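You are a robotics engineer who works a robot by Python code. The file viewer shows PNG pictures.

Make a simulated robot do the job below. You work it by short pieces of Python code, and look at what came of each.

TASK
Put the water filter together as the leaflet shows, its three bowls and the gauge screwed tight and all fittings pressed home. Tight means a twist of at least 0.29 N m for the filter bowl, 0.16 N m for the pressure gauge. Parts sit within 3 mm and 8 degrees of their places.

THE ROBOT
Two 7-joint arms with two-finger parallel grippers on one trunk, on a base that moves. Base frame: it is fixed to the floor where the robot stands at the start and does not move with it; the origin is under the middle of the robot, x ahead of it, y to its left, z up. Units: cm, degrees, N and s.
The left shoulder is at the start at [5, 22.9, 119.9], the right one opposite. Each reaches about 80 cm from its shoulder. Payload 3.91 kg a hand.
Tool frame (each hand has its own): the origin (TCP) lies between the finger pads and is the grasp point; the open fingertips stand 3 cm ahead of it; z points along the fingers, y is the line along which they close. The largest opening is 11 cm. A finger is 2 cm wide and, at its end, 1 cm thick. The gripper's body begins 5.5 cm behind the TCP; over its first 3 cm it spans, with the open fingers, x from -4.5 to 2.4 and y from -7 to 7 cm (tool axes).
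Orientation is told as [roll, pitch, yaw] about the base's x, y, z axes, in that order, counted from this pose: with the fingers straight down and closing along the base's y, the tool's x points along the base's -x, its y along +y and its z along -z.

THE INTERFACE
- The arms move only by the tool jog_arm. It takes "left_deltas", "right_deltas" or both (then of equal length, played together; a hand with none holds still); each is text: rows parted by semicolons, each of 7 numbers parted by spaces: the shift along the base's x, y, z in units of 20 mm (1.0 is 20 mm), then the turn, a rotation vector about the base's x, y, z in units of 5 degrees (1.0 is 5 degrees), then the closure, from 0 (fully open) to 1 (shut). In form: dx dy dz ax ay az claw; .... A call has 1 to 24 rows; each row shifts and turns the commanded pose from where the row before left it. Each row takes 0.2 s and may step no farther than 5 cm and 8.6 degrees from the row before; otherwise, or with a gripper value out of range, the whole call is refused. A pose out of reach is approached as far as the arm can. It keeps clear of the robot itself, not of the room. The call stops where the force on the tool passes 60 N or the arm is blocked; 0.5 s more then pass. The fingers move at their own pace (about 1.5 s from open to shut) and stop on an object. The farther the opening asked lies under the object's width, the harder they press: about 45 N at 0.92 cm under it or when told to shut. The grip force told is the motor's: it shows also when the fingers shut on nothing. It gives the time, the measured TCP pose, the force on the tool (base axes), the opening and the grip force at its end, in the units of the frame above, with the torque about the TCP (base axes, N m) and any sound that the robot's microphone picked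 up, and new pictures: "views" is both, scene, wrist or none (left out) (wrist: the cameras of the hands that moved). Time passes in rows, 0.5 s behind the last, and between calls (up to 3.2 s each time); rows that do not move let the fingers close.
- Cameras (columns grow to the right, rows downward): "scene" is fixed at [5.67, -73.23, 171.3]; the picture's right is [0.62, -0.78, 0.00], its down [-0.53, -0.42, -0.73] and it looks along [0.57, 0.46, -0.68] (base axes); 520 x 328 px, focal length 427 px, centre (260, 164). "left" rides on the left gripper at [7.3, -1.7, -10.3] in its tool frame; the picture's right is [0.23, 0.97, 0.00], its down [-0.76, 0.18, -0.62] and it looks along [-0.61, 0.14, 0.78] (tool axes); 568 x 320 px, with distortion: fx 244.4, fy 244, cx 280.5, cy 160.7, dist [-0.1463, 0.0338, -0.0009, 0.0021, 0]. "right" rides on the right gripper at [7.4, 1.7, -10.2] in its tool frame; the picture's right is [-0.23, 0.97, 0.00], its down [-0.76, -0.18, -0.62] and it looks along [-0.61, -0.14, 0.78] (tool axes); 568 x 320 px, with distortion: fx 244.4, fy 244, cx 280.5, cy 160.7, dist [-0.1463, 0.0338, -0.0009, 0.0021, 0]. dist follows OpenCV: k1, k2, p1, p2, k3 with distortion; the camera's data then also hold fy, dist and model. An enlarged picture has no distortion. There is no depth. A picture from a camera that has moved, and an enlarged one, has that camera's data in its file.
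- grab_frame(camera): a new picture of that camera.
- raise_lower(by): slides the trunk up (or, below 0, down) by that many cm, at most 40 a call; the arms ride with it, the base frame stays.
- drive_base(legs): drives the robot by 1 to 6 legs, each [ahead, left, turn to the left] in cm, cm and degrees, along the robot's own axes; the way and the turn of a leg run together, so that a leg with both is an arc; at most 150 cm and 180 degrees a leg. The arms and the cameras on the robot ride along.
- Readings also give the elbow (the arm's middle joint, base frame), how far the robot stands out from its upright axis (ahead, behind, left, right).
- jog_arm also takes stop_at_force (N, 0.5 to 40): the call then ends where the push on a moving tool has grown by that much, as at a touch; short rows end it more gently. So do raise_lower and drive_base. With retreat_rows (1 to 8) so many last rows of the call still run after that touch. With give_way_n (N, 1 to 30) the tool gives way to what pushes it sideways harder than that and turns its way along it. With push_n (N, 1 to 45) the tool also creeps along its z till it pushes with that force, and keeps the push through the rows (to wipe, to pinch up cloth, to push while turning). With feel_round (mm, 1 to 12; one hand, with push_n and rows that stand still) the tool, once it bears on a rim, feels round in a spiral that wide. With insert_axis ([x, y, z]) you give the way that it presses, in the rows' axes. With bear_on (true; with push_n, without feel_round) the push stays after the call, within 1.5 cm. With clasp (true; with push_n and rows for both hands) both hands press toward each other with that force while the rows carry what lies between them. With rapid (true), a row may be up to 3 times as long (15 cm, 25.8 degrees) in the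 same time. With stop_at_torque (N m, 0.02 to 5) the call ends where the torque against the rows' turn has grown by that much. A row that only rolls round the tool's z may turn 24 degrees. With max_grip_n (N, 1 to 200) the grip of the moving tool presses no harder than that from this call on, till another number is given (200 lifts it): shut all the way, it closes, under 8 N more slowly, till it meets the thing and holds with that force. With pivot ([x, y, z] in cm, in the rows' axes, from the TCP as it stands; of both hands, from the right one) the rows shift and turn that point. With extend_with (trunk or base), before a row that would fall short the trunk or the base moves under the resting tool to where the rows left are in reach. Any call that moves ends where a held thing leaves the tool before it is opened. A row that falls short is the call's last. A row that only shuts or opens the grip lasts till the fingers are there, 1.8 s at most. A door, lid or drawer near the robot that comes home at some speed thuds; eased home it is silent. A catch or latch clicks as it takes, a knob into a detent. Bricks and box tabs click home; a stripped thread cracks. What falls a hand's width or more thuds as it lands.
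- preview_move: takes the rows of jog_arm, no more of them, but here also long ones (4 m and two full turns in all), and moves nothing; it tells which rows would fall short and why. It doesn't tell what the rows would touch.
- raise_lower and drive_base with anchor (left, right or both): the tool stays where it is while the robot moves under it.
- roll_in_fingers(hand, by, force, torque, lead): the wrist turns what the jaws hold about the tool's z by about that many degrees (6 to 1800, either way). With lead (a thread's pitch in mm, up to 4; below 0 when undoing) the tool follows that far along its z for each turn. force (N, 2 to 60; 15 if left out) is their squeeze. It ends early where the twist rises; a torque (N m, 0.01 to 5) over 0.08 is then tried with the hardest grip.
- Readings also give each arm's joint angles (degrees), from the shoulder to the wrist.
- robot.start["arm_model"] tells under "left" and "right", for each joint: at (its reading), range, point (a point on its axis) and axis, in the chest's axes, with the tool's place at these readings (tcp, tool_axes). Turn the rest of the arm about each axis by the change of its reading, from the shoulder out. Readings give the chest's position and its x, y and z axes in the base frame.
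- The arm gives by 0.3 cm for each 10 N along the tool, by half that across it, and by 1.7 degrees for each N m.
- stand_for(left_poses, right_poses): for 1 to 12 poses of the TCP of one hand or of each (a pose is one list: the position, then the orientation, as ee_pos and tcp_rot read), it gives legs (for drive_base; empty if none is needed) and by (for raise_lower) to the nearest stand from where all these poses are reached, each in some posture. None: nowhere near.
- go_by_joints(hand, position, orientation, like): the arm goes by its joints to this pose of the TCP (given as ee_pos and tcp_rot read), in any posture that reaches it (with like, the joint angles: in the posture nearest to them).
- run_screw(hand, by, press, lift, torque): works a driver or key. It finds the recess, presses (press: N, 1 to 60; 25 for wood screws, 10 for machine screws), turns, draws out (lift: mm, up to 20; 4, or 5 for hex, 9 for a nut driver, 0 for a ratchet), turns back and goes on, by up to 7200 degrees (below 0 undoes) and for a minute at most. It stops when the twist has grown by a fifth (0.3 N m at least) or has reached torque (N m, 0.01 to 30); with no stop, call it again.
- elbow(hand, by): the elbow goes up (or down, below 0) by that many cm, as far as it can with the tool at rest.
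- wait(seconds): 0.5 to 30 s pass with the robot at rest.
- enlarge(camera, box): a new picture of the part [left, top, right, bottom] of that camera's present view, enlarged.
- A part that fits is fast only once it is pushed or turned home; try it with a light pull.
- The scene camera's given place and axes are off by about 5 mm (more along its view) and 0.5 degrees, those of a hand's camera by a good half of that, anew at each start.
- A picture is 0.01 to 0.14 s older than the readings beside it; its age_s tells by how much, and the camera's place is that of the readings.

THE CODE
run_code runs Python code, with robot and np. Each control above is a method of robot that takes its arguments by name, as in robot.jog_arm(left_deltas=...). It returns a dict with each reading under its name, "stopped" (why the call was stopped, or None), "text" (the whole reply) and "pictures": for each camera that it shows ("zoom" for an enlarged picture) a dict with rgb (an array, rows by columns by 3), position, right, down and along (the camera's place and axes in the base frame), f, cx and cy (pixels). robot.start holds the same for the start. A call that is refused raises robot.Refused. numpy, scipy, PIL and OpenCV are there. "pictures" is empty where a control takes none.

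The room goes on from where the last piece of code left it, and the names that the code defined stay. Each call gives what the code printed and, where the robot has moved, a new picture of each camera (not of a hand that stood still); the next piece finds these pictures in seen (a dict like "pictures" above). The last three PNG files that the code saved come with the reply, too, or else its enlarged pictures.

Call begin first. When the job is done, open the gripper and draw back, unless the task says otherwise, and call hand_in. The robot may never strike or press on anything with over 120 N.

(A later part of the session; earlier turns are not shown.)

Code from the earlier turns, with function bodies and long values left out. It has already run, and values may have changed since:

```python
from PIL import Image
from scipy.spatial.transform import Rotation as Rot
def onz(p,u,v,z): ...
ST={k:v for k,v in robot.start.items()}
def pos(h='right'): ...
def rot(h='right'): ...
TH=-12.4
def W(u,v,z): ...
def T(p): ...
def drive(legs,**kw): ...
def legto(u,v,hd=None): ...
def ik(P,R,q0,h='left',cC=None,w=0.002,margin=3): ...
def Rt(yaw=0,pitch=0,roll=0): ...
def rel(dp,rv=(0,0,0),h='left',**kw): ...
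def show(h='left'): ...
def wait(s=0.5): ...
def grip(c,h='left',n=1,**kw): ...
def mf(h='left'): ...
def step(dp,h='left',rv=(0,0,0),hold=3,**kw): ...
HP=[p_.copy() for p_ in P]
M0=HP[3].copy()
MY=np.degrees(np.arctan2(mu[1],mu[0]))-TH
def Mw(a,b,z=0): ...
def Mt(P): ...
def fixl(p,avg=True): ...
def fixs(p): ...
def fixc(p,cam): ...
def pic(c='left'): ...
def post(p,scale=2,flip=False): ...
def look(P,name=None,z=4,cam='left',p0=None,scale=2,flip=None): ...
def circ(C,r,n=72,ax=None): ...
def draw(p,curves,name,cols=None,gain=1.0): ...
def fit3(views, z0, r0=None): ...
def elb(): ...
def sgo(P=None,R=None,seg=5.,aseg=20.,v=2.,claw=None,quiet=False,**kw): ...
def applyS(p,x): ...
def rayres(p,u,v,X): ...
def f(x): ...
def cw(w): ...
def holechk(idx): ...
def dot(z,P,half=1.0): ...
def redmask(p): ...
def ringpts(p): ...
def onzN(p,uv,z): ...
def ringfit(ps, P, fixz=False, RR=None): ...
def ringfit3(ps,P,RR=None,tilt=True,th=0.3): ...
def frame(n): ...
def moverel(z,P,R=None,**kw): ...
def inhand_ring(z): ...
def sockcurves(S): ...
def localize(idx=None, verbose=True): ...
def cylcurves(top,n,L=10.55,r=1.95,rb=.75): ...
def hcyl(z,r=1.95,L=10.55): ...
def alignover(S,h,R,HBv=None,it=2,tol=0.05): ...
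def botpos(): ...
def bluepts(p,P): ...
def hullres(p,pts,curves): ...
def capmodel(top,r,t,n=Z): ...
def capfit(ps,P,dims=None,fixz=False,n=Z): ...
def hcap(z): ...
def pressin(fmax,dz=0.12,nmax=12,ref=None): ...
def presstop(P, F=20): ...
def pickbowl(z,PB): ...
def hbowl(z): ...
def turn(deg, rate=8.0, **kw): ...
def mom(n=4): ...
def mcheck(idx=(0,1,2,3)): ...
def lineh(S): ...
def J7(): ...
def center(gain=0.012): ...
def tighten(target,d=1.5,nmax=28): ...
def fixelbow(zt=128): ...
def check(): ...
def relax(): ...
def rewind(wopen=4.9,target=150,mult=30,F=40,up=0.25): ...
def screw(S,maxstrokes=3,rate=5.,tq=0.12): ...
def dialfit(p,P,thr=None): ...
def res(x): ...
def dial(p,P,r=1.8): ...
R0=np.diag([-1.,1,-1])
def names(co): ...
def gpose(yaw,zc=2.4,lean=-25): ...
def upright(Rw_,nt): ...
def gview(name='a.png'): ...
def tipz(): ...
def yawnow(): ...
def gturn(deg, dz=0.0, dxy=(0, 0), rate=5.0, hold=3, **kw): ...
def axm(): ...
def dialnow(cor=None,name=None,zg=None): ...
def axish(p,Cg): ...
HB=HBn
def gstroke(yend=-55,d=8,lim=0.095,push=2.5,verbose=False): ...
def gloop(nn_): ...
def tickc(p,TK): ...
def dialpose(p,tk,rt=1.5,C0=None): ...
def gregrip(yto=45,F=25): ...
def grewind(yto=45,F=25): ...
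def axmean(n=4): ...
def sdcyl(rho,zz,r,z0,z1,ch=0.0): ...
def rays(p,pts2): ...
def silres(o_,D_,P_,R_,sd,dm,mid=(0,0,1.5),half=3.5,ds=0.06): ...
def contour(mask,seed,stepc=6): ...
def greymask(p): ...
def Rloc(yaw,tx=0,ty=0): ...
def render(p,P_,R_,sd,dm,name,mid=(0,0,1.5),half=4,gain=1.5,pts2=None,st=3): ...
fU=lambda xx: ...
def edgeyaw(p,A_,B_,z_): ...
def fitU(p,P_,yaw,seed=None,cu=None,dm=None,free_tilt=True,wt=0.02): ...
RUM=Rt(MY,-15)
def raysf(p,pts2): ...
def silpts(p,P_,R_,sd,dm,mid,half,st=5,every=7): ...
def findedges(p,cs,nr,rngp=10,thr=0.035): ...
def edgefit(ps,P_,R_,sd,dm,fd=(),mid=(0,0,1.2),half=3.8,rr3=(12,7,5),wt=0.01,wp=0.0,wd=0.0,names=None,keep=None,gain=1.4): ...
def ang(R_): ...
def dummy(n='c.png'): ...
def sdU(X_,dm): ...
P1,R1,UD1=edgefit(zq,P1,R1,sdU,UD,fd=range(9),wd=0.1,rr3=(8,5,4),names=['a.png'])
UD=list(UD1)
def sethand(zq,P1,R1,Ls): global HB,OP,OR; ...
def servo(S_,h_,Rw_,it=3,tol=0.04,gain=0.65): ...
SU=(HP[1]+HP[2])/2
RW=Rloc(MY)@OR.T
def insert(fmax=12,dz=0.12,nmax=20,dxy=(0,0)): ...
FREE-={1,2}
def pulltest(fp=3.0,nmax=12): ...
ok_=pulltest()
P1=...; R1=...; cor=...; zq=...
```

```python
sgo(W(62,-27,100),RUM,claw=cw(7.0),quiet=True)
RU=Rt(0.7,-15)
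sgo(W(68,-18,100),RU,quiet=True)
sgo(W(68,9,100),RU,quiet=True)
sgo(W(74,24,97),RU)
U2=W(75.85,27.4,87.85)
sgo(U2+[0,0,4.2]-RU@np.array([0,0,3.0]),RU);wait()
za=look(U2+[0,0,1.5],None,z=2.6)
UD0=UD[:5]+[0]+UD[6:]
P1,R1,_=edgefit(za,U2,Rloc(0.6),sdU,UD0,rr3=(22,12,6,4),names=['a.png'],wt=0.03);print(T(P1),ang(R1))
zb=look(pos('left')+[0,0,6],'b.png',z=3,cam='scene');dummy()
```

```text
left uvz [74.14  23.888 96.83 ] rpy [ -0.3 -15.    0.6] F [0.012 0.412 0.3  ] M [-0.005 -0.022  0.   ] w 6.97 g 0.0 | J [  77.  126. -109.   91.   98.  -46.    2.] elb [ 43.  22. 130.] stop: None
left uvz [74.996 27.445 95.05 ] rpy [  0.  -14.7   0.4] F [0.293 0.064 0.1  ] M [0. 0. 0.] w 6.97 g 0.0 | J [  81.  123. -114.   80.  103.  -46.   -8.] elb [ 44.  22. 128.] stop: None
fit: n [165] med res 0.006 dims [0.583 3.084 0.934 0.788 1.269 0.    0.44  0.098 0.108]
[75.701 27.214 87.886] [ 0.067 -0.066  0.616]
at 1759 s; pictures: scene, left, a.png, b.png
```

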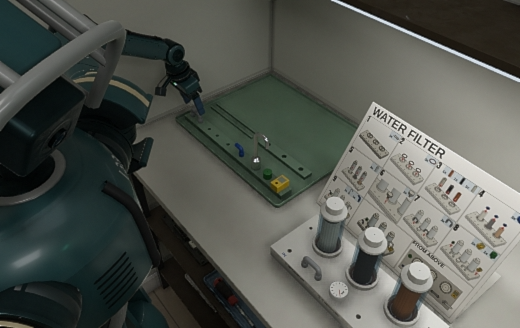

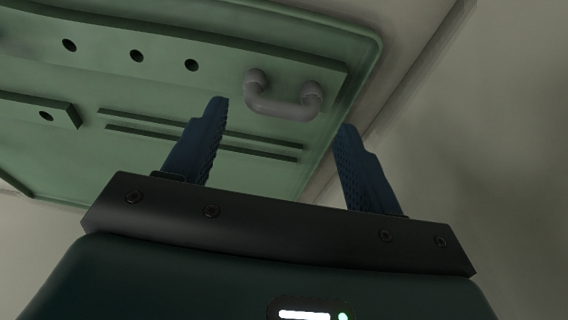

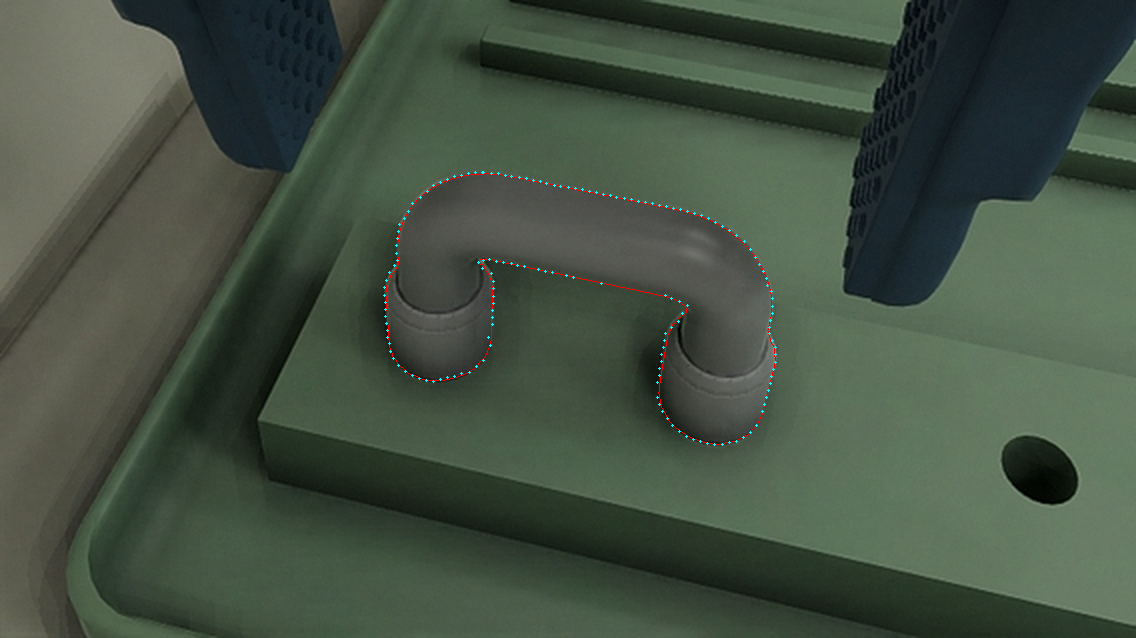

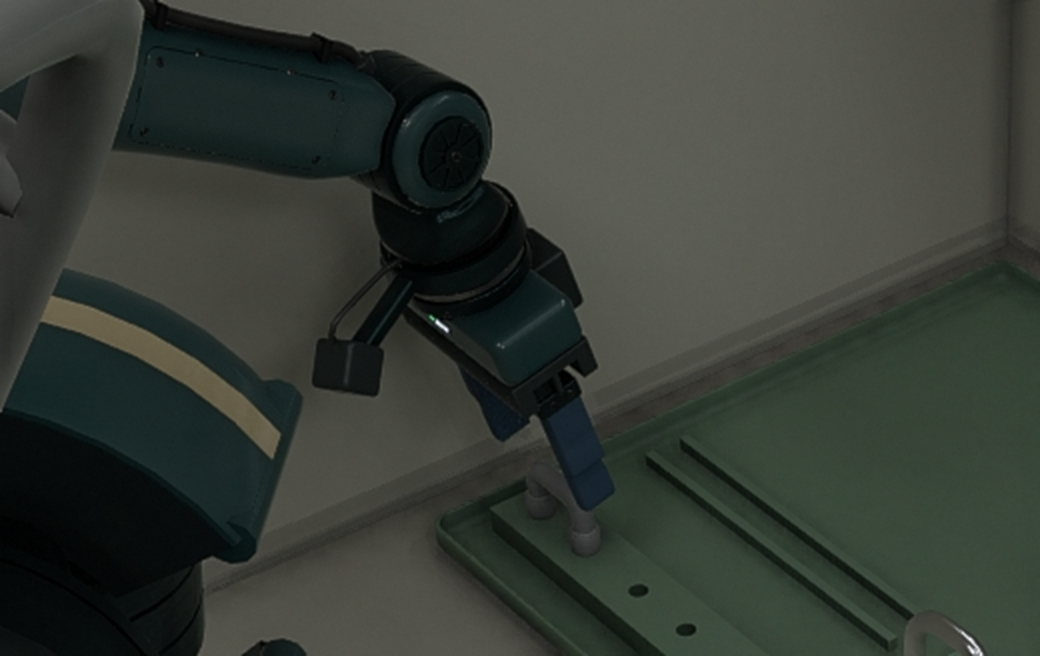

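```python
U2=P1.copy()
PU=U2+[0,0,0.62]-RU@np.array([0,0,3.0])
e_=PU-za['tp'];rel([e_[0],e_[1],0],n=1,claw=cw(6.8));rel([0,0,e_[2]],n=8,stop_at_force=4);wait();show()
za=look(U2+[0,0,1.5],None,z=2.4)
P1,R1,_=edgefit(za,U2,Rloc(0.6),sdU,UD0,rr3=(22,12,6,4),names=['a.png'],wt=0.03)
lo_=za['tR'].T@(P1-za['tp']);print('in tool',lo_,'want',RU.T@np.array([0,0,-0.6])+[0,0,3],ang(R1))
if np.linalg.norm(lo_-[0.155,0,3.58])<0.45:
    if abs(lo_[1])>0.08: rel(za['tR'][:,1]*lo_[1]*0.7,n=1)
    grip(1.0,n=2,max_grip_n=25);step([0,0,0]);show();print(mf())
    if 5.5<ST['left_width']<5.8:
        rel([0,0,1.5],n=6,stop_at_force=10);rel([0,0,4.5],n=4);wait();show()
        zq=look(pos('left')+rot('left')@np.array([0.1,0,3]),None,z=2.6)
        P1,R1,_=edgefit(zq,zq['tp']+zq['tR']@OP,zq['tR']@OR,sdU,UD,rr3=(14,8,5),names=['b.png'],wt=0.03);print(zq['tR'].T@(P1-zq['tp']),ang(R1))
dummy()
```

```text
left uvz [74.988 27.248 91.44 ] rpy [  0.1 -14.7   0.4] F [ 0.205 -0.467 -0.6  ] M [-0.003 -0.031  0.01 ] w 6.77 g 0.1 | J [  85.  120. -122.   77.  105.  -41.   -8.] elb [ 46.  22. 127.] stop: None
fit: n [204] med res 0.007 dims [0.583 3.084 0.934 0.788 1.269 0.    0.44  0.098 0.108]
in tool [ 0.207 -0.051  3.579] want [0.155 0.    3.58 ] [-0.072  0.826  0.569]
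left uvz [74.981 27.236 91.44 ] rpy [  0.1 -14.7   0.4] F [ 0.455 -0.207  0.4  ] M [ 0.021  0.046 -0.01 ] w 5.66 g 26.9 | J [  85.  120. -122.   77.  105.  -41.   -8.] elb [ 46.  22. 127.] stop: None
[0.152 0.054 0.08 ]
left uvz [74.975 27.215 97.18 ] rpy [  0.1 -14.6   0.4] F [ 0.055  0.217 -0.1  ] M [ 0.024 -0.015  0.03 ] w 5.66 g 26.2 | J [  79.  125. -109.   83.  102.  -49.   -6.] elb [ 44.  23. 129.] stop: None
fit: n [242] med res 0.007 dims [0.583 3.084 0.934 0.788 1.269 1.22  0.44  0.098 0.108]
[ 0.19  -0.007  3.574] [0.08  0.04  0.639]
at 1768 s; pictures: scene, left, a.png, b.png
```

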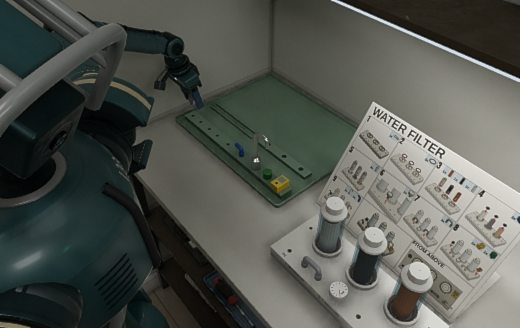

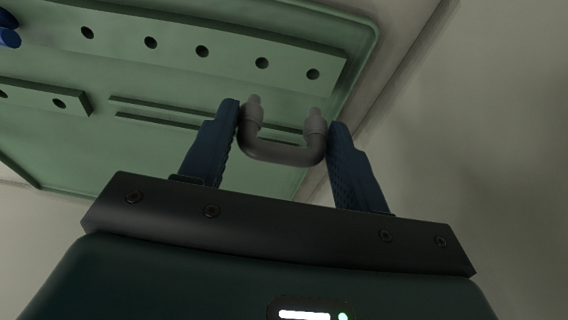

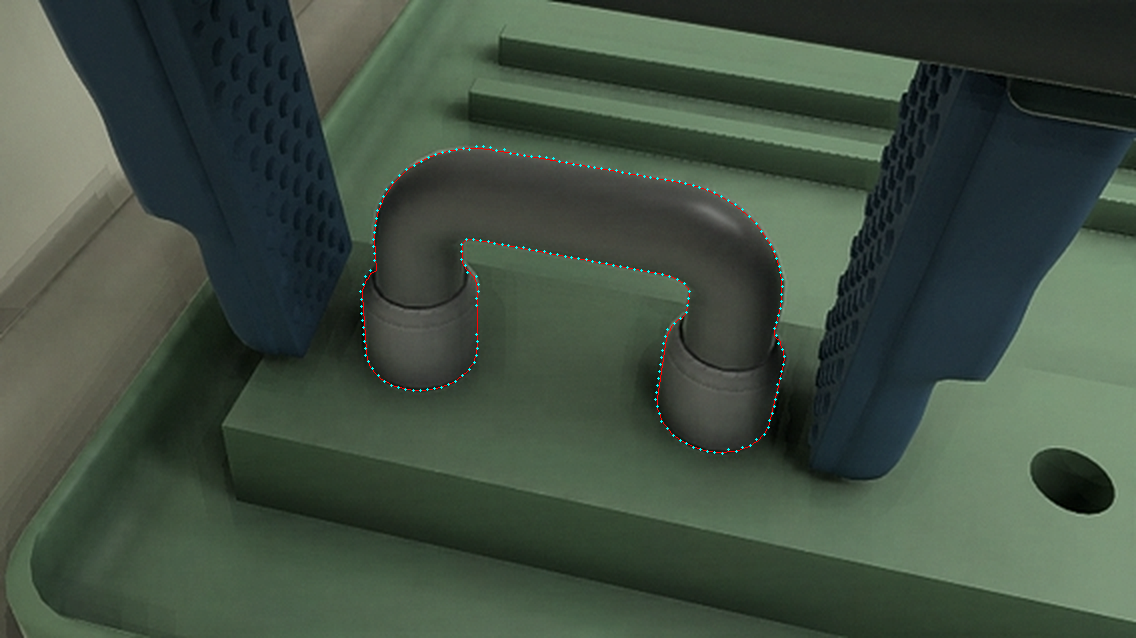

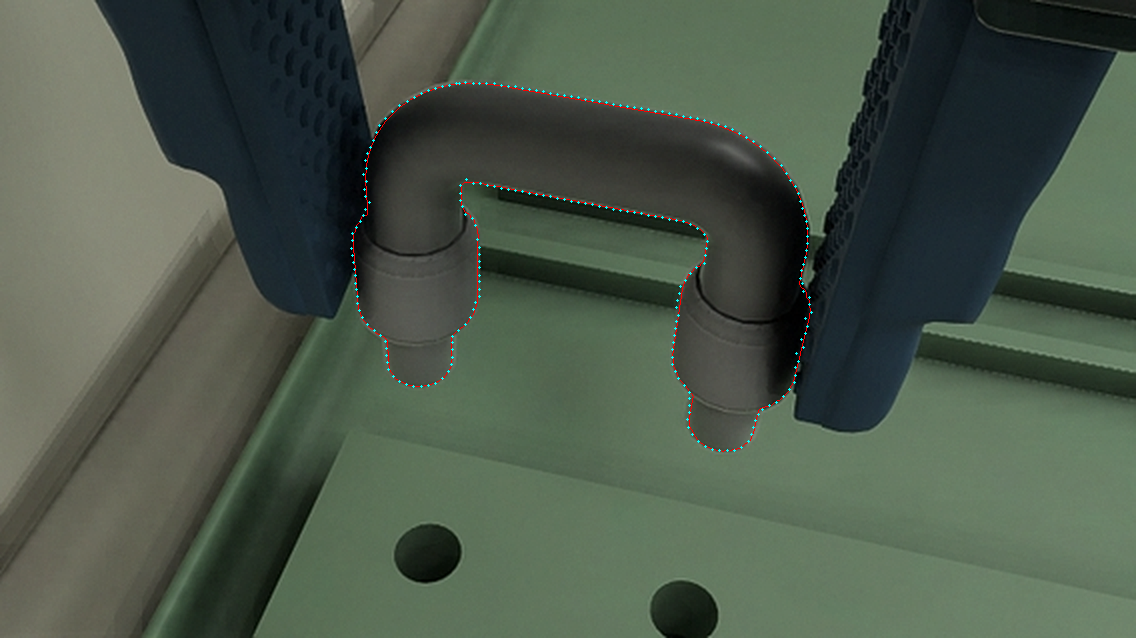

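```python
sethand(zq,P1,R1,UD[5])
sgo(W(68,9,100),RU,quiet=True)
sgo(W(68,-18,100),RU,quiet=True)
sgo(W(62,-27,100.5),RUM,quiet=True)
sgo(Mw(-2.0,-7.9,11.0),RUM)
sgo(Mw(-1.2,-7.9,7.5),RUM);wait()
cor,p0,n_=localize()
zq=cor(look(pos('left')+rot('left')@np.array([0.1,0,3]),None,z=2.6))
P1,R1,_=edgefit(zq,zq['tp']+zq['tR']@OP,zq['tR']@OR,sdU,UD,rr3=(8,5,4),wt=0.03);print(zq['tR'].T@(P1-zq['tp']),ang(R1))
sethand(zq,P1,R1,UD[5])
SU=(HP[4]+HP[5])/2;RW=Rloc(MY)@OR.T;print(ang(RW@R0))
cor,p0=servo(SU,1.2,RW,it=1)
cor,p0=servo(SU,0.3,RW,it=3)
zq=cor(look(SU+[0,0,1.7],None,z=2.8))
P1,R1,_=edgefit(zq,zq['tp']+zq['tR']@OP,zq['tR']@OR,sdU,UD,rr3=(6,4),names=['a.png'])
print('tips',Mt(P1+R1@np.array([0,2.1,-UD[5]])),Mt(P1+R1@np.array([0,-2.1,-UD[5]])),ang(R1),Mt(HP[4]),Mt(HP[5]));show()
dummy()
```

```text
left uvz [ 61.621 -52.779 100.56 ] rpy [  0.3 -14.8  -0.6] F [ 1.029 -0.49   0.1  ] M [-0.014  0.017 -0.03 ] w 5.66 g 26.3 | J [ 77.  12. -86.  81.  63. -94. 108.] elb [ 65. -24. 120.] stop: None
left uvz [ 62.764 -53.04   97.11 ] rpy [  0.  -15.1  -0.4] F [ 0.281 -0.348  0.1  ] M [0.01  0.002 0.02 ] w 5.66 g 26.6 | J [ 74.  12. -88.  78.  60. -90. 106.] elb [ 64. -24. 118.] stop: None
loc [4, 5, 6] [-0.09   0.135 -0.11 ] [-0.001  0.03   0.055] cost 2.2
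fit: n [239] med res 0.007 dims [0.583 3.084 0.934 0.788 1.269 1.22  0.44  0.098 0.108]
[ 0.186 -0.005  3.566] [ 0.076 -0.122  0.123]
[ -0.132 -14.969  -0.874]
  n 3 err [ 0.365 -0.058 -1.394] [-0.047  0.135 -0.505]
  n 2 err [ 0.109  0.13  -0.132] [-0.088  0.126 -0.511]
  n 2 err [ 0.109  0.13  -1.031] [-0.088  0.126 -0.51 ]
  n 1 err [-0.049  0.09  -0.011] [ 0.275 -0.331  0.08 ]
  n 1 err [-0.054 -0.043  0.001] [ 0.192 -0.258  0.011]
  n 1 err [-0.107  0.01  -0.022] [ 0.286 -0.31   0.106]
fit: n [256] med res 0.007 dims [0.583 3.084 0.934 0.788 1.269 1.22  0.44  0.098 0.108]
tips [ 0.108 -5.807  0.268] [  0.093 -10.007   0.307] [-0.53   0.666 -0.604] [-0.    -5.795 -0.012] [-0.    -9.992 -0.012]
left uvz [ 63.181 -52.938  94.57 ] rpy [ -0.5 -14.7  -0.9] F [ 0.436  0.813 -0.3  ] M [ 0.012 -0.008  0.01 ] w 5.66 g 26.6 | J [ 71.  12. -88.  76.  58. -87. 105.] elb [ 64. -24. 117.] stop: None
at 1793 s; pictures: scene, left, a.png
```

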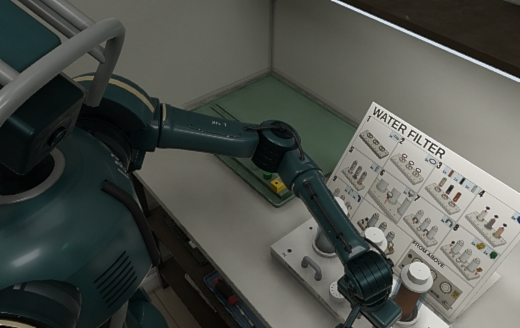

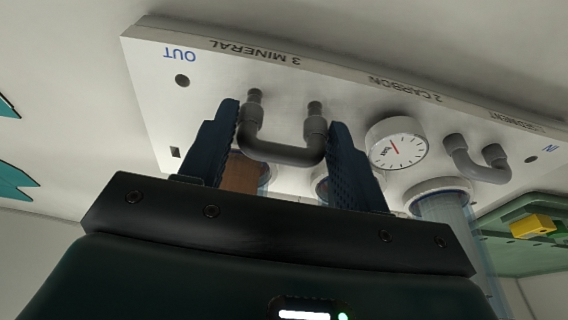

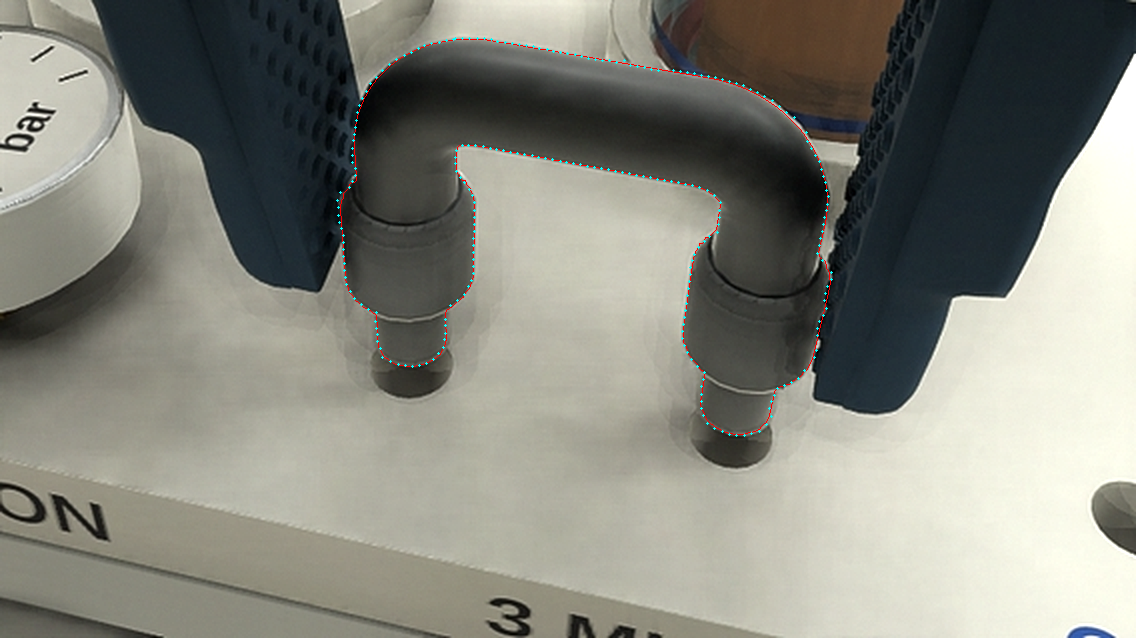

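```python
FREE-={4,5}
insert(16,dxy=(-0.07,0),nmax=24)
if tipz()[2]<-1.0:
    ok_=pulltest()
    if ok_:
        step([0,0,0.1],hold=1);grip(cw(6.5),n=2);rel([0,0,4.5],n=6,stop_at_force=5);wait();show()
        cor,p0,n_=localize();zq=cor(look(SU+[0,0,1.5],None,z=3))
        P1,R1,_=edgefit(zq,SU,Rloc(MY),sdU,UD0,rr3=(8,5),names=['a.png']);print(Mt(P1),ang(R1))
dummy()
```

```text
tip [ 0.017 -7.88   0.223] F [-0.215  0.045 -0.21 ] M [-0.01  0.01 -0.01] 
  tip [ 0.084 -7.857  0.044] F [-0.063 -0.178  0.26 ] M [-0.03 -0.02  0.  ] 
  tip [ 0.001 -7.89  -0.006] F [-0.025 -0.63   0.12 ] M [-0.02  0.01  0.03] 
  tip [-0.002 -7.921 -0.056] F [ 0.065 -1.04   1.31 ] M [ 0.03 -0.03 -0.05] 
  tip [-0.07  -7.91  -0.246] F [ 0.309 -0.894  0.77 ] M [-0.05 -0.06  0.  ] 
  tip [ 0.118 -7.923 -0.464] F [ 0.249 -0.529 -0.48 ] M [-0.06  0.03  0.01] 
  tip [ 0.071 -7.944 -0.474] F [ 0.286 -0.091 -0.18 ] M [-0.03 -0.02  0.03] 
  tip [-0.004 -7.838 -0.614] F [ 0.024  0.169 -0.34 ] M [ 0.02 -0.02 -0.02] 
  tip [-0.036 -7.831 -0.606] F [ 1.687 -1.339  0.15 ] M [-0.05 -0.07  0.03] 
  tip [ 0.046 -7.895 -0.664] F [ 1.808 -2.029  1.08 ] M [-0.07 -0.09  0.02] 
  tip [-0.037 -7.893 -0.884] F [ 1.84  -2.083  1.4  ] M [-0.12 -0.08  0.  ] 
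  tip [ 0.025 -7.928 -0.965] F [ 1.585 -2.088  1.59 ] M [-0.13 -0.02  0.04] 
  tip [-0.018 -7.848 -1.127] F [ 0.486 -1.091  0.22 ] M [-0.04 -0.02 -0.02] 
  >> heard: snap
  tip [ 0.023 -7.891 -1.264] F [ 1.036 -1.687  1.62 ] M [ 0.14 -0.04 -0.02] 
  tip [ 0.023 -7.891 -1.264] F [ 1.25  -0.657  4.53 ] M [ 0.31 -0.03  0.03] 
  tip [ 0.023 -7.891 -1.264] F [ 0.856 -0.027  6.69 ] M [ 0.2  -0.07 -0.05] 
  tip [ 0.032 -7.891 -1.263] F [0.821 0.365 8.5  ] M [ 0.26 -0.    0.02] 
  tip [ 0.03  -7.909 -1.262] F [ 2.061 -0.991  9.98 ] M [ 0.24 -0.09 -0.02] 
  tip [ 0.038 -7.91  -1.27 ] F [ 1.84  -0.404 11.6  ] M [ 0.24 -0.09 -0.03] 
  tip [ 0.026 -7.91  -1.27 ] F [ 2.01   0.217 14.08 ] M [ 0.21 -0.11  0.  ] 
  tip [ 0.043 -7.909 -1.278] F [ 1.82   0.851 16.05 ] M [ 0.17 -0.13 -0.02] 
  pull -1.27 [ 0.485 -0.436  4.44 ]
  pull -1.27 [-0.388 -1.447  3.07 ]
  pull -1.27 [-0.708 -2.459  2.55 ]
  pull -1.27 [-0.571 -2.337  2.85 ]
  pull -1.28 [-0.529 -2.809  0.57 ]
  pull -1.28 [-0.589 -1.42  -2.16 ]
  pull -1.28 [-2.163  1.736 -2.68 ]
  pull -1.28 [-0.446  2.124 -5.56 ]
held [ 0.015 -7.908 -1.276] [0.215 1.675 6.1  ]
left uvz [ 63.074 -52.777  97.38 ] rpy [ -0.3 -14.8  -1. ] F [ 0.379 -0.326 -0.1  ] M [-0.008 -0.012 -0.02 ] w 6.47 g 0.1 | J [ 73.  12. -87.  78.  60. -90. 105.] elb [ 64. -23. 118.] stop: None
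loc [6] [-0.02   0.005 -0.015] [ 0.003  0.005 -0.001] cost 0.0
fit: n [204] med res 0.004 dims [0.583 3.084 0.934 0.788 1.269 0.    0.44  0.098 0.108]
[ 0.017 -7.898 -0.089] [ 0.164  0.204 -0.698]
at 1831 s; pictures: scene, left, a.png
```

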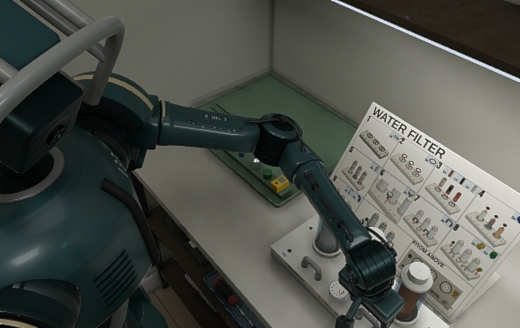

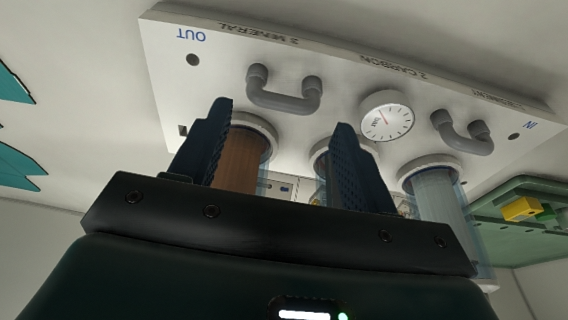

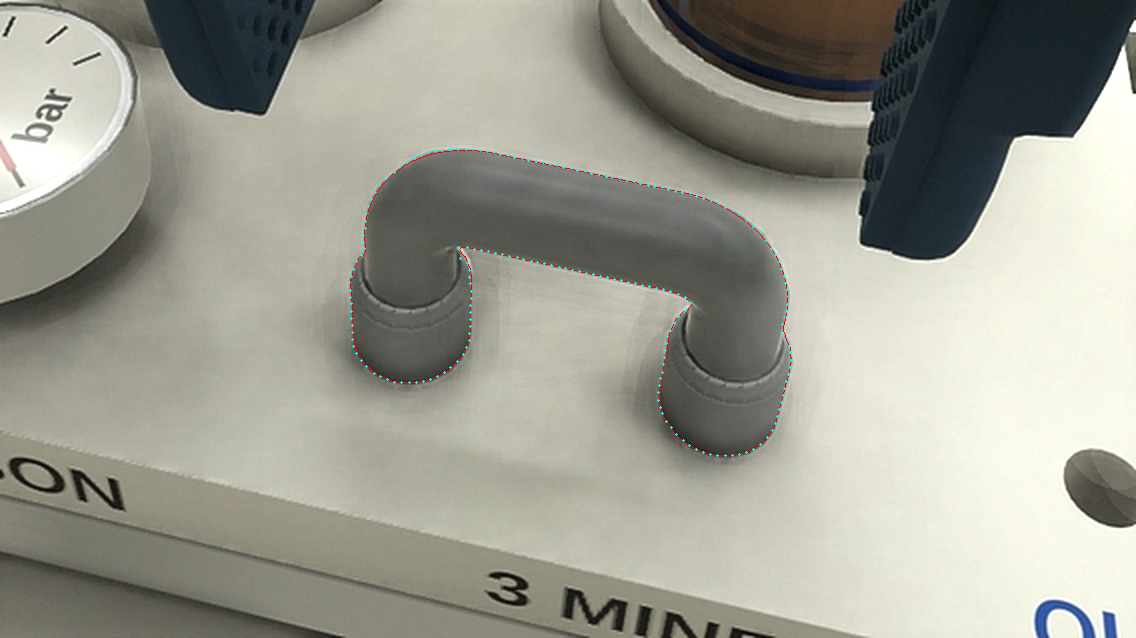

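```python
sgo(Mw(-3,-10,11.0),RUM);wait()
p_=pic();Image.fromarray(p_['rgb'][::-1,::-1]).resize((1136,640),Image.LANCZOS).save('a.png')
p_=pic('right');Image.fromarray(p_['rgb'][::-1,::-1]).resize((1136,640),Image.LANCZOS).save('b.png')
dummy()
show('right')
def cC_(u_,v_,hd_,z_=124): return W(u_,v_,z_),Rot.from_euler('z',hd_+TH,degrees=True).as_matrix()
def tp_(C_,R_,k1=2.0): return C_-R_@np.array([0,0,k1])
PO_={'mT':(tp_(W(76.4,-12.3,89.3),Rt(90,-23)),Rt(90,-23)),'mM':(tp_(Mw(8.38,-16.65,1.4),Rt(90,-23)),Rt(90,-23))}
q00=np.array([80,60,-100,105,70,-70,140.])
for v_,hd_ in ((-23,-39.5),(-23,-20),(-35,-20),(-45,-20),(-55,-20),(-45,-5),(-55,-5),(-65,-20),(-65,-5),(-55,-39),(-65,-39)):
    print((v_,hd_),end=' ')
    for k_,(P_,R_) in PO_.items():
        q_,e_,el_=ik(P_,R_,q00,cC=cC_(20.4,v_,hd_),margin=6);print(k_,q_.round().astype(int),round(e_,1),el_.round().astype(int),end=' | ')
    print()
```

```text
left uvz [ 60.758 -55.232 100.62 ] rpy [  0.  -15.1  -0.6] F [0.219 0.867 0.6  ] M [-0.018  0.037  0.03 ] w 6.47 g 0.1 | J [ 76.   7. -85.  76.  61. -94. 106.] elb [ 63. -26. 120.] stop: None
right uvz [ 25.372 -63.053 121.63 ] rpy [ -0.1  -0.1 -39.5] F [-0.336  0.131 -0.9  ] M [-0.017 -0.014 -0.03 ] w 10.98 g 0.1 | J [ 147.   72. -121.  131.  -62.   97. -123.] elb [ -4. -70. 136.] stop: None
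(-23, -39.5) mT [  79   69 -104  100   75  -89  165] 0.0 [ 67   5 121] | mM [ 78 -17 -90   9  74 -84 156] 6.8 [ 54 -35 118] | 
(-23, -20) mT [  80   37 -103   80   75  -91  157] 0.0 [ 63   4 119] | mM [ 76 -17 -90  37  71 -72 164] 13.5 [ 56 -23 117] | 
(-35, -20) mT [  80   55 -104   89   72  -87  148] 0.0 [ 59   1 120] | mM [ 76 -17 -90  31  70 -87 158] 6.1 [ 56 -35 117] | 
(-45, -20) mT [  80   68 -105   89   69  -82  137] 0.0 [ 55  -3 121] | mM [ 75 -17 -91  22  70 -98 151] 0.3 [ 56 -45 117] | 
(-55, -20) mT [  78   77 -104   83   69  -76  124] 0.0 [ 51 -10 122] | mM [  79   10 -100   63   80  -98  165] 0.0 [ 63 -43 118] | 
(-45, -5) mT [  81   42 -104   73   71  -83  131] 0.0 [ 53  -5 120] | mM [ 75 -17 -90  43  66 -89 156] 5.9 [ 54 -36 116] | 
(-55, -5) mT [  80   51 -104   68   71  -78  119] 0.0 [ 50 -12 120] | mM [ 74 -17 -90  34  65 -99 147] 0.3 [ 54 -46 116] | 
(-65, -20) mT [  76   81 -104   70   73  -68  108] 0.0 [ 49 -19 122] | mM [  76   29  -94   83   73 -100  166] 0.0 [ 63 -42 117] | 
(-65, -5) mT [  78   55 -103   55   73  -72  103] 0.0 [ 48 -20 120] | mM [  80    5 -101   63   76  -96  155] 0.0 [ 58 -45 118] | 
(-55, -39) mT [  71  106 -107   92   72  -67  124] 0.0 [ 53 -13 126] | mM [  60   39  -70   86   66 -109  166] 2.1 [ 67 -40 112] | 
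(-65, -39) mT [  73  108 -112   76   79  -58  106] 0.0 [ 52 -22 126] | mM [  47   56  -60  102   63 -109  166] 1.2 [ 66 -40 112] |
at 1832 s; pictures: scene, left, a.png, b.png
```

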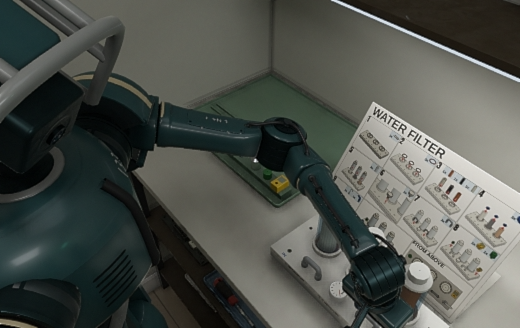

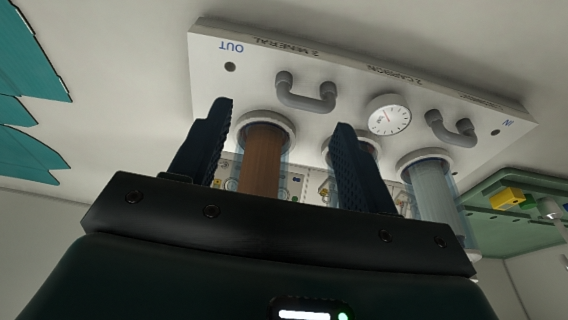

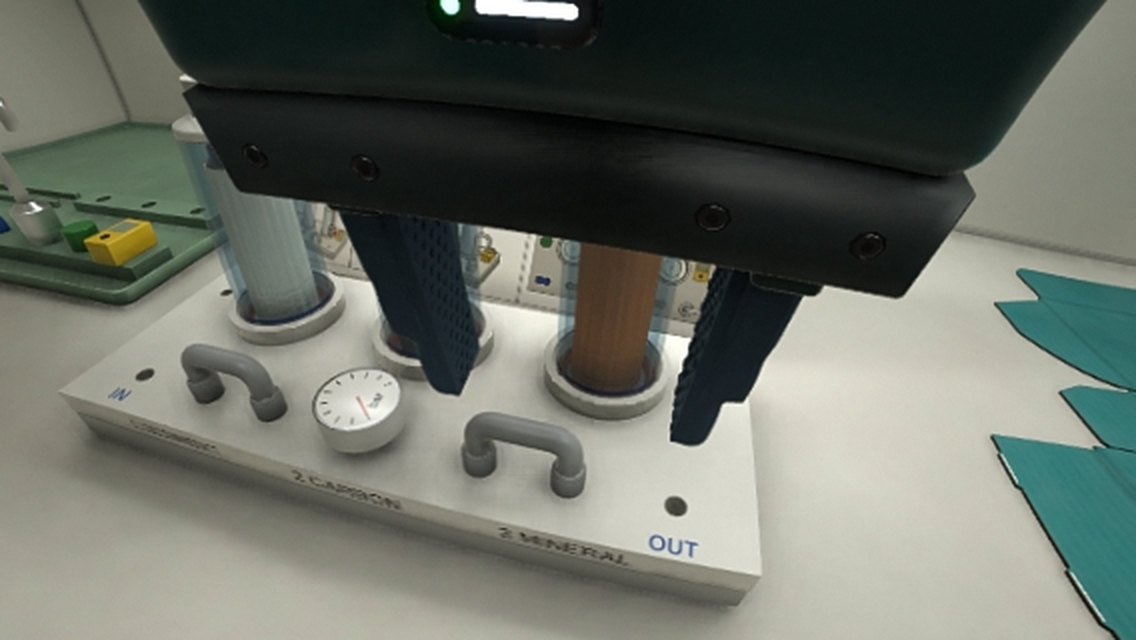

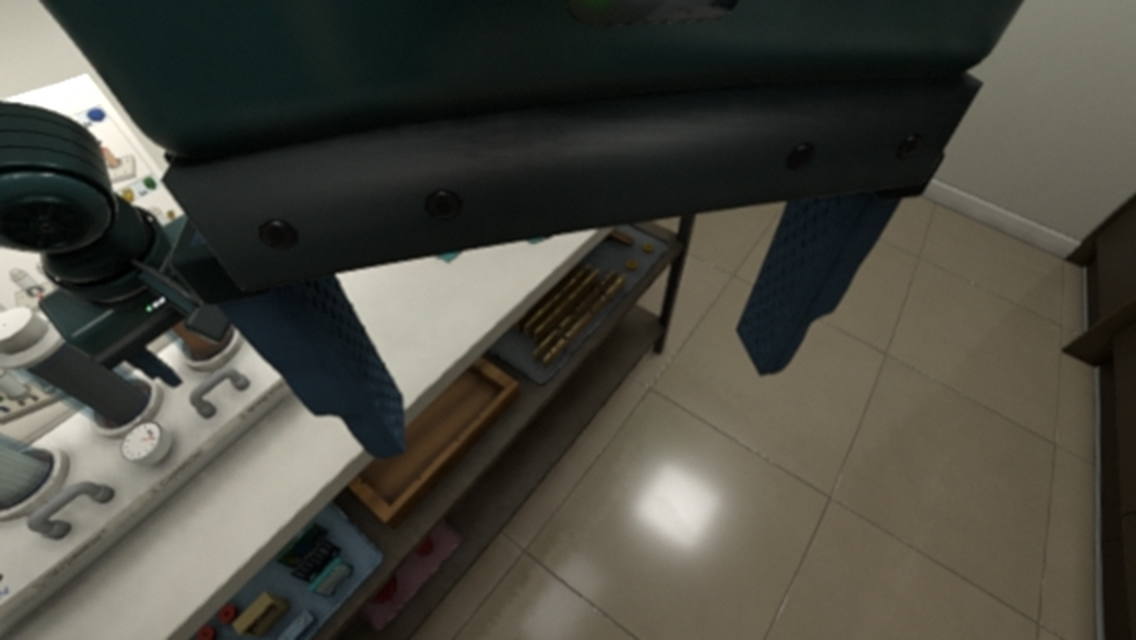

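```python
pr_=pic('right')
for a1,b1 in ((1066,350),(1066,260),(925,200),(1098,630),(660,350)):
    try: print((a1,b1),T(onz(pr_,568-a1/2,320-b1/2,0)).round())
    except Exception as ex: print(ex)
for v_,hd_ in ((-65,-5),(-70,-10),(-75,-10),(-75,0),(-80,-15),(-85,-10),(-45,-15),(-50,-10)):
    print((v_,hd_),end=' ')
    for k_,(P_,R_) in PO_.items():
        q_,e_,el_=ik(P_,R_,q00,cC=cC_(20.,v_,hd_),margin=6);print(k_,q_.round().astype(int),round(e_,1),el_.round().astype(int),end=' | ')
    print()
dummy()
```

```text
(1066, 350) [ -74. -243.    0.]
(1066, 260) [ -73. -305.    0.]
(925, 200) [  -5. -303.    0.]
(1098, 630) [ -85. -142.    0.]
(660, 350) [  54. -148.    0.]
(-65, -5) mT [  78   54 -102   54   73  -72  102] 0.0 [ 48 -21 120] | mM [  80    4 -101   61   76  -96  154] 0.0 [ 57 -45 118] | 
(-70, -10) mT [  76   62 -101   49   76  -68   95] 0.0 [ 49 -25 120] | mM [  81   21 -102   77   76  -95  158] 0.0 [ 59 -44 119] | 
(-75, -10) mT [ 72  58 -97  32  80 -65  81] 0.0 [ 50 -31 118] | mM [  82   29 -103   83   75  -94  157] 0.0 [ 58 -45 119] | 
(-75, 0) mT [ 73  34 -92   8  77 -64  70] 0.8 [ 51 -36 116] | mM [  81   14 -102   70   74  -93  149] 0.0 [ 55 -47 119] | 
(-80, -15) mT [ 65  57 -87   8  85 -61  62] 0.4 [ 54 -40 116] | mM [  82   45 -104   93   73  -92  156] 0.0 [ 58 -45 120] | 
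(-85, -10) mT [ 66  54 -85   8  81 -54  60] 3.4 [ 51 -43 116] | mM [  82   45 -104   90   72  -90  150] 0.0 [ 55 -47 120] | 
(-45, -15) mT [  80   59 -105   83   70  -83  135] 0.0 [ 54  -4 121] | mM [ 75 -17 -90  30  68 -95 152] 2.2 [ 55 -42 117] | 
(-50, -10) mT [  81   55 -104   76   70  -80  127] 0.0 [ 52  -8 120] | mM [ 75 -17 -90  32  67 -97 150] 1.2 [ 55 -44 116] |
at 1832 s; pictures: none, as the robot has not moved
```

```python
sgo(W(60,-52,108),RUM,quiet=True)
sgo(W(62,-35,111),Rt(0,-15))
drive([legto(20,-68),[0,0,27.5]]);show()
p_=pic();Image.fromarray(p_['rgb'][::-1,::-1]).resize((1136,640),Image.LANCZOS).save('a.png');dummy()
```

```text
left uvz [ 62.205 -35.224 111.26 ] rpy [  0.2 -15.    0.4] F [ 1.051 -0.588 -1.   ] M [0.02  0.004 0.   ] w 6.47 g 0.1 | J [  88.   44.  -83.  123.   78. -102.  117.] elb [ 70.  -8. 127.] stop: None
base [  5.61 -69.46 -24.6 ] uv [ 20.395 -66.635] hd -12.200000000000001 chest [ 20.171 -66.551 127.2  ] out [44.5, 29.5, 48.9, 58.4] trunk [-49.2, 1.1]
left uvz [ 63.003 -58.414 111.15 ] rpy [  0.1 -15.1  27.8] F [ 0.684  0.15  -0.5  ] M [-0.018  0.037  0.01 ] w 6.47 g 0.1 | J [  88.   43.  -83.  123.   78. -102.  117.] elb [ 57. -31. 127.] stop: None
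at 1843 s; pictures: scene, right, left, a.png
```

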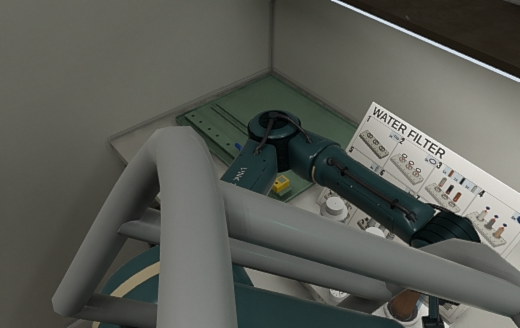

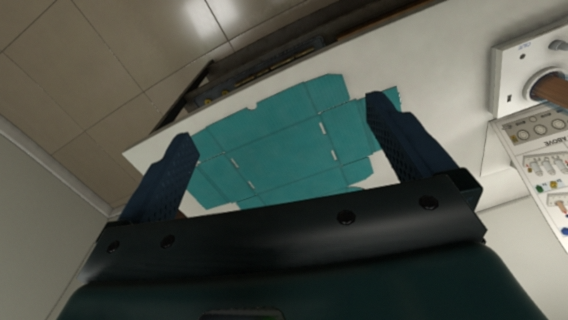

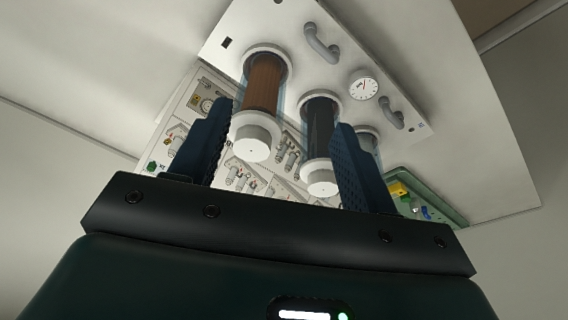

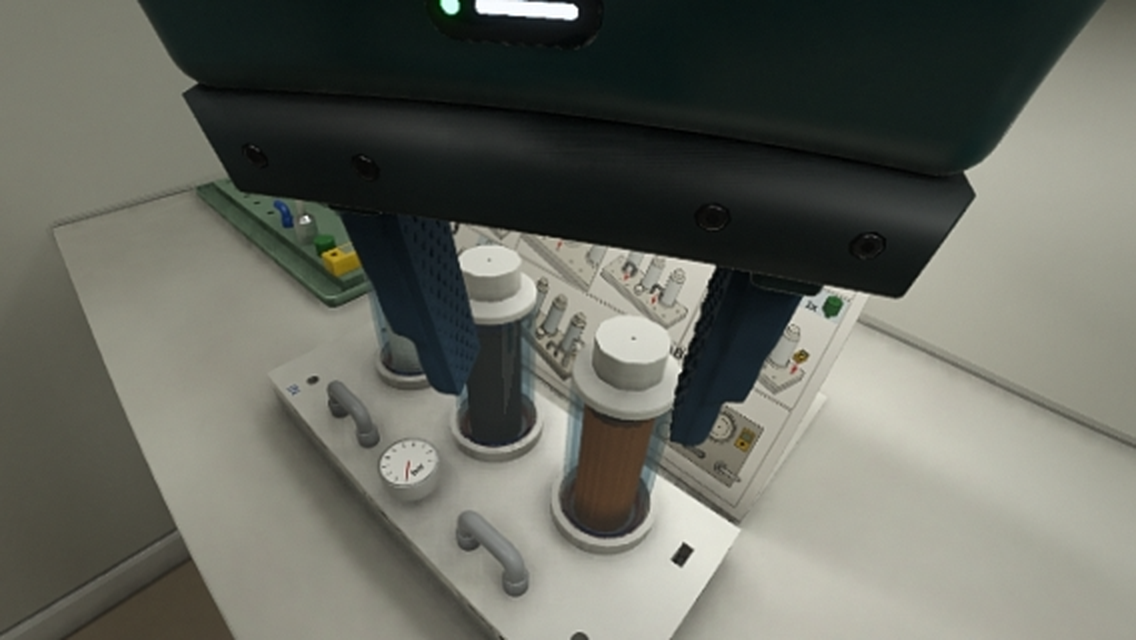

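```python
sgo(W(64,-68,104),Rt(45,-25));
sgo(W(69,-67,99),Rt(60,-30),claw=cw(7));wait()
cor,p0,n_=localize()
SL=Mw(8.38,-16.65,0)
zs_=cor(look(SL,'a.png',z=5))
Image.fromarray(p0['rgb'][::-1,::-1]).resize((1136,640),Image.LANCZOS).save('b.png')
zr_=look(W(82.5,-52,90.5),'c.png',z=4,cam='left')
```

```text
left uvz [ 63.864 -67.869 104.04 ] rpy [  0.1 -24.8  44.9] F [0.586 0.129 0.3  ] M [0.   0.   0.01] w 6.47 g 0.0 | J [  87.   18.  -97.  104.   71. -103.  143.] elb [ 61. -44. 125.] stop: None
left uvz [ 69.226 -66.834  98.96 ] rpy [ -0.2 -30.2  60.2] F [-0.479 -0.617 -0.7  ] M [-0.031  0.003  0.01 ] w 6.97 g 0.0 | J [  82.   14. -100.   87.   66. -103.  146.] elb [ 61. -46. 122.] stop: None
loc [6] [-0.206 -0.068 -0.069] [-0.017  0.037  0.042] cost 2.6
at 1849 s; pictures: scene, left, a.png, b.png, c.png
```

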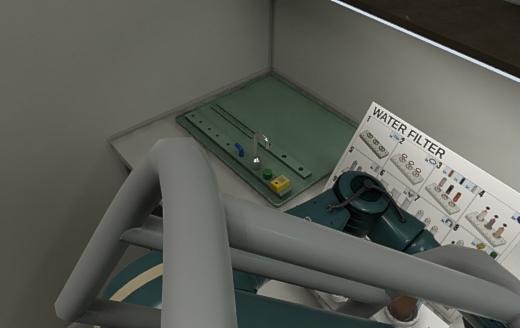

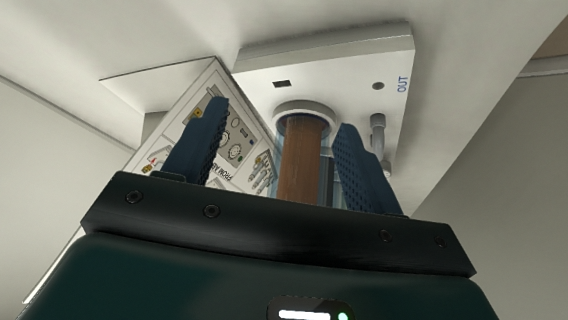

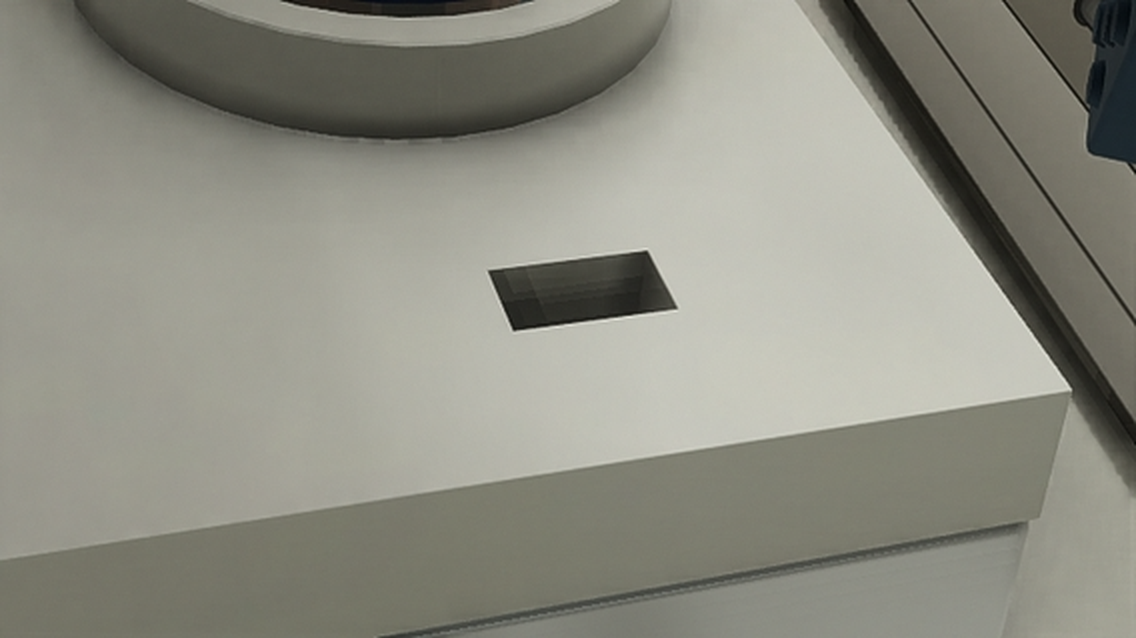

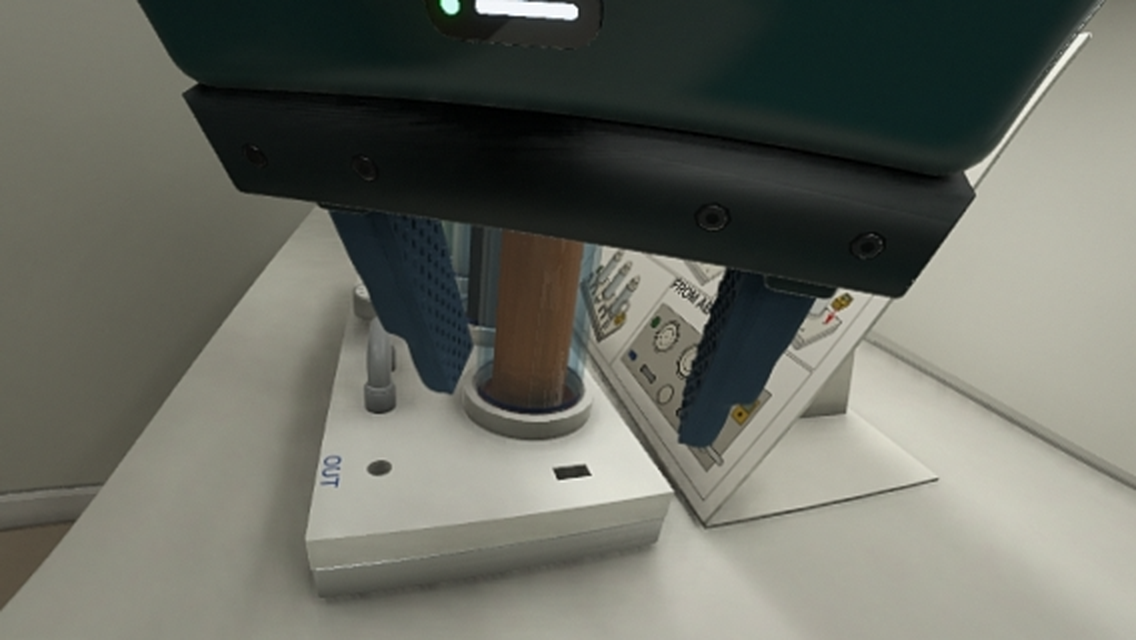

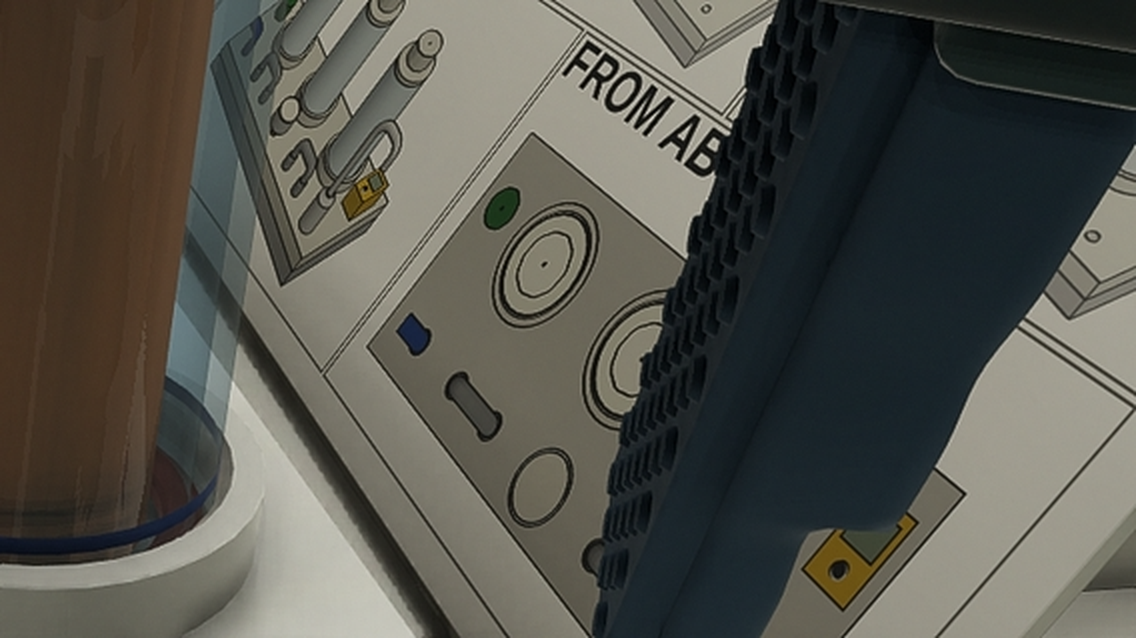

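```python
SLC=[onz(zs_,a1,b1,M0[2]-0.012) for a1,b1 in ((489,270),(648,250),(678,308),(513,331))]
print([Mt(P_).round(2) for P_ in SLC],Mt(np.mean(SLC,0)),'corner',Mt(onz(zs_,1071,391,M0[2])))
sgo(W(61,-66,105),Rt(35,-23),quiet=True)
sgo(W(61,-24,105),Rt(35,-23),quiet=True)
sgo(W(68,-16,103),Rt(60,-23),quiet=True)
RM_=Rt(90.7,-23)
sgo(W(74,-15,99),RM_,quiet=True)
sgo(W(76.3,-13.6,96.5),RM_,claw=cw(6.2));wait()
MT_=W(76.4,-12.3,89.2)
za=look(MT_,'a.png',z=2.6)
zb=look(MT_+[0,0,3],'b.png',z=5,cam='scene');dummy()
```

```text
[array([  7.53, -16.19,  -0.01]), array([  9.17, -16.19,  -0.01]), array([  9.17, -17.05,  -0.01]), array([  7.52, -17.05,  -0.01])] [  8.349 -16.619  -0.012] corner [ 12.453 -18.843   0.   ]
left uvz [ 76.536 -13.602  96.39 ] rpy [ -0.1 -22.7  90.7] F [ 0.086 -0.391 -0.4  ] M [ 0.016 -0.027  0.03 ] w 6.44 g 0.0 | J [ 77.  69. -97.  63.  71. -75. 103.] elb [ 47. -20. 123.] stop: None
at 1868 s; pictures: scene, left, a.png, b.png
```

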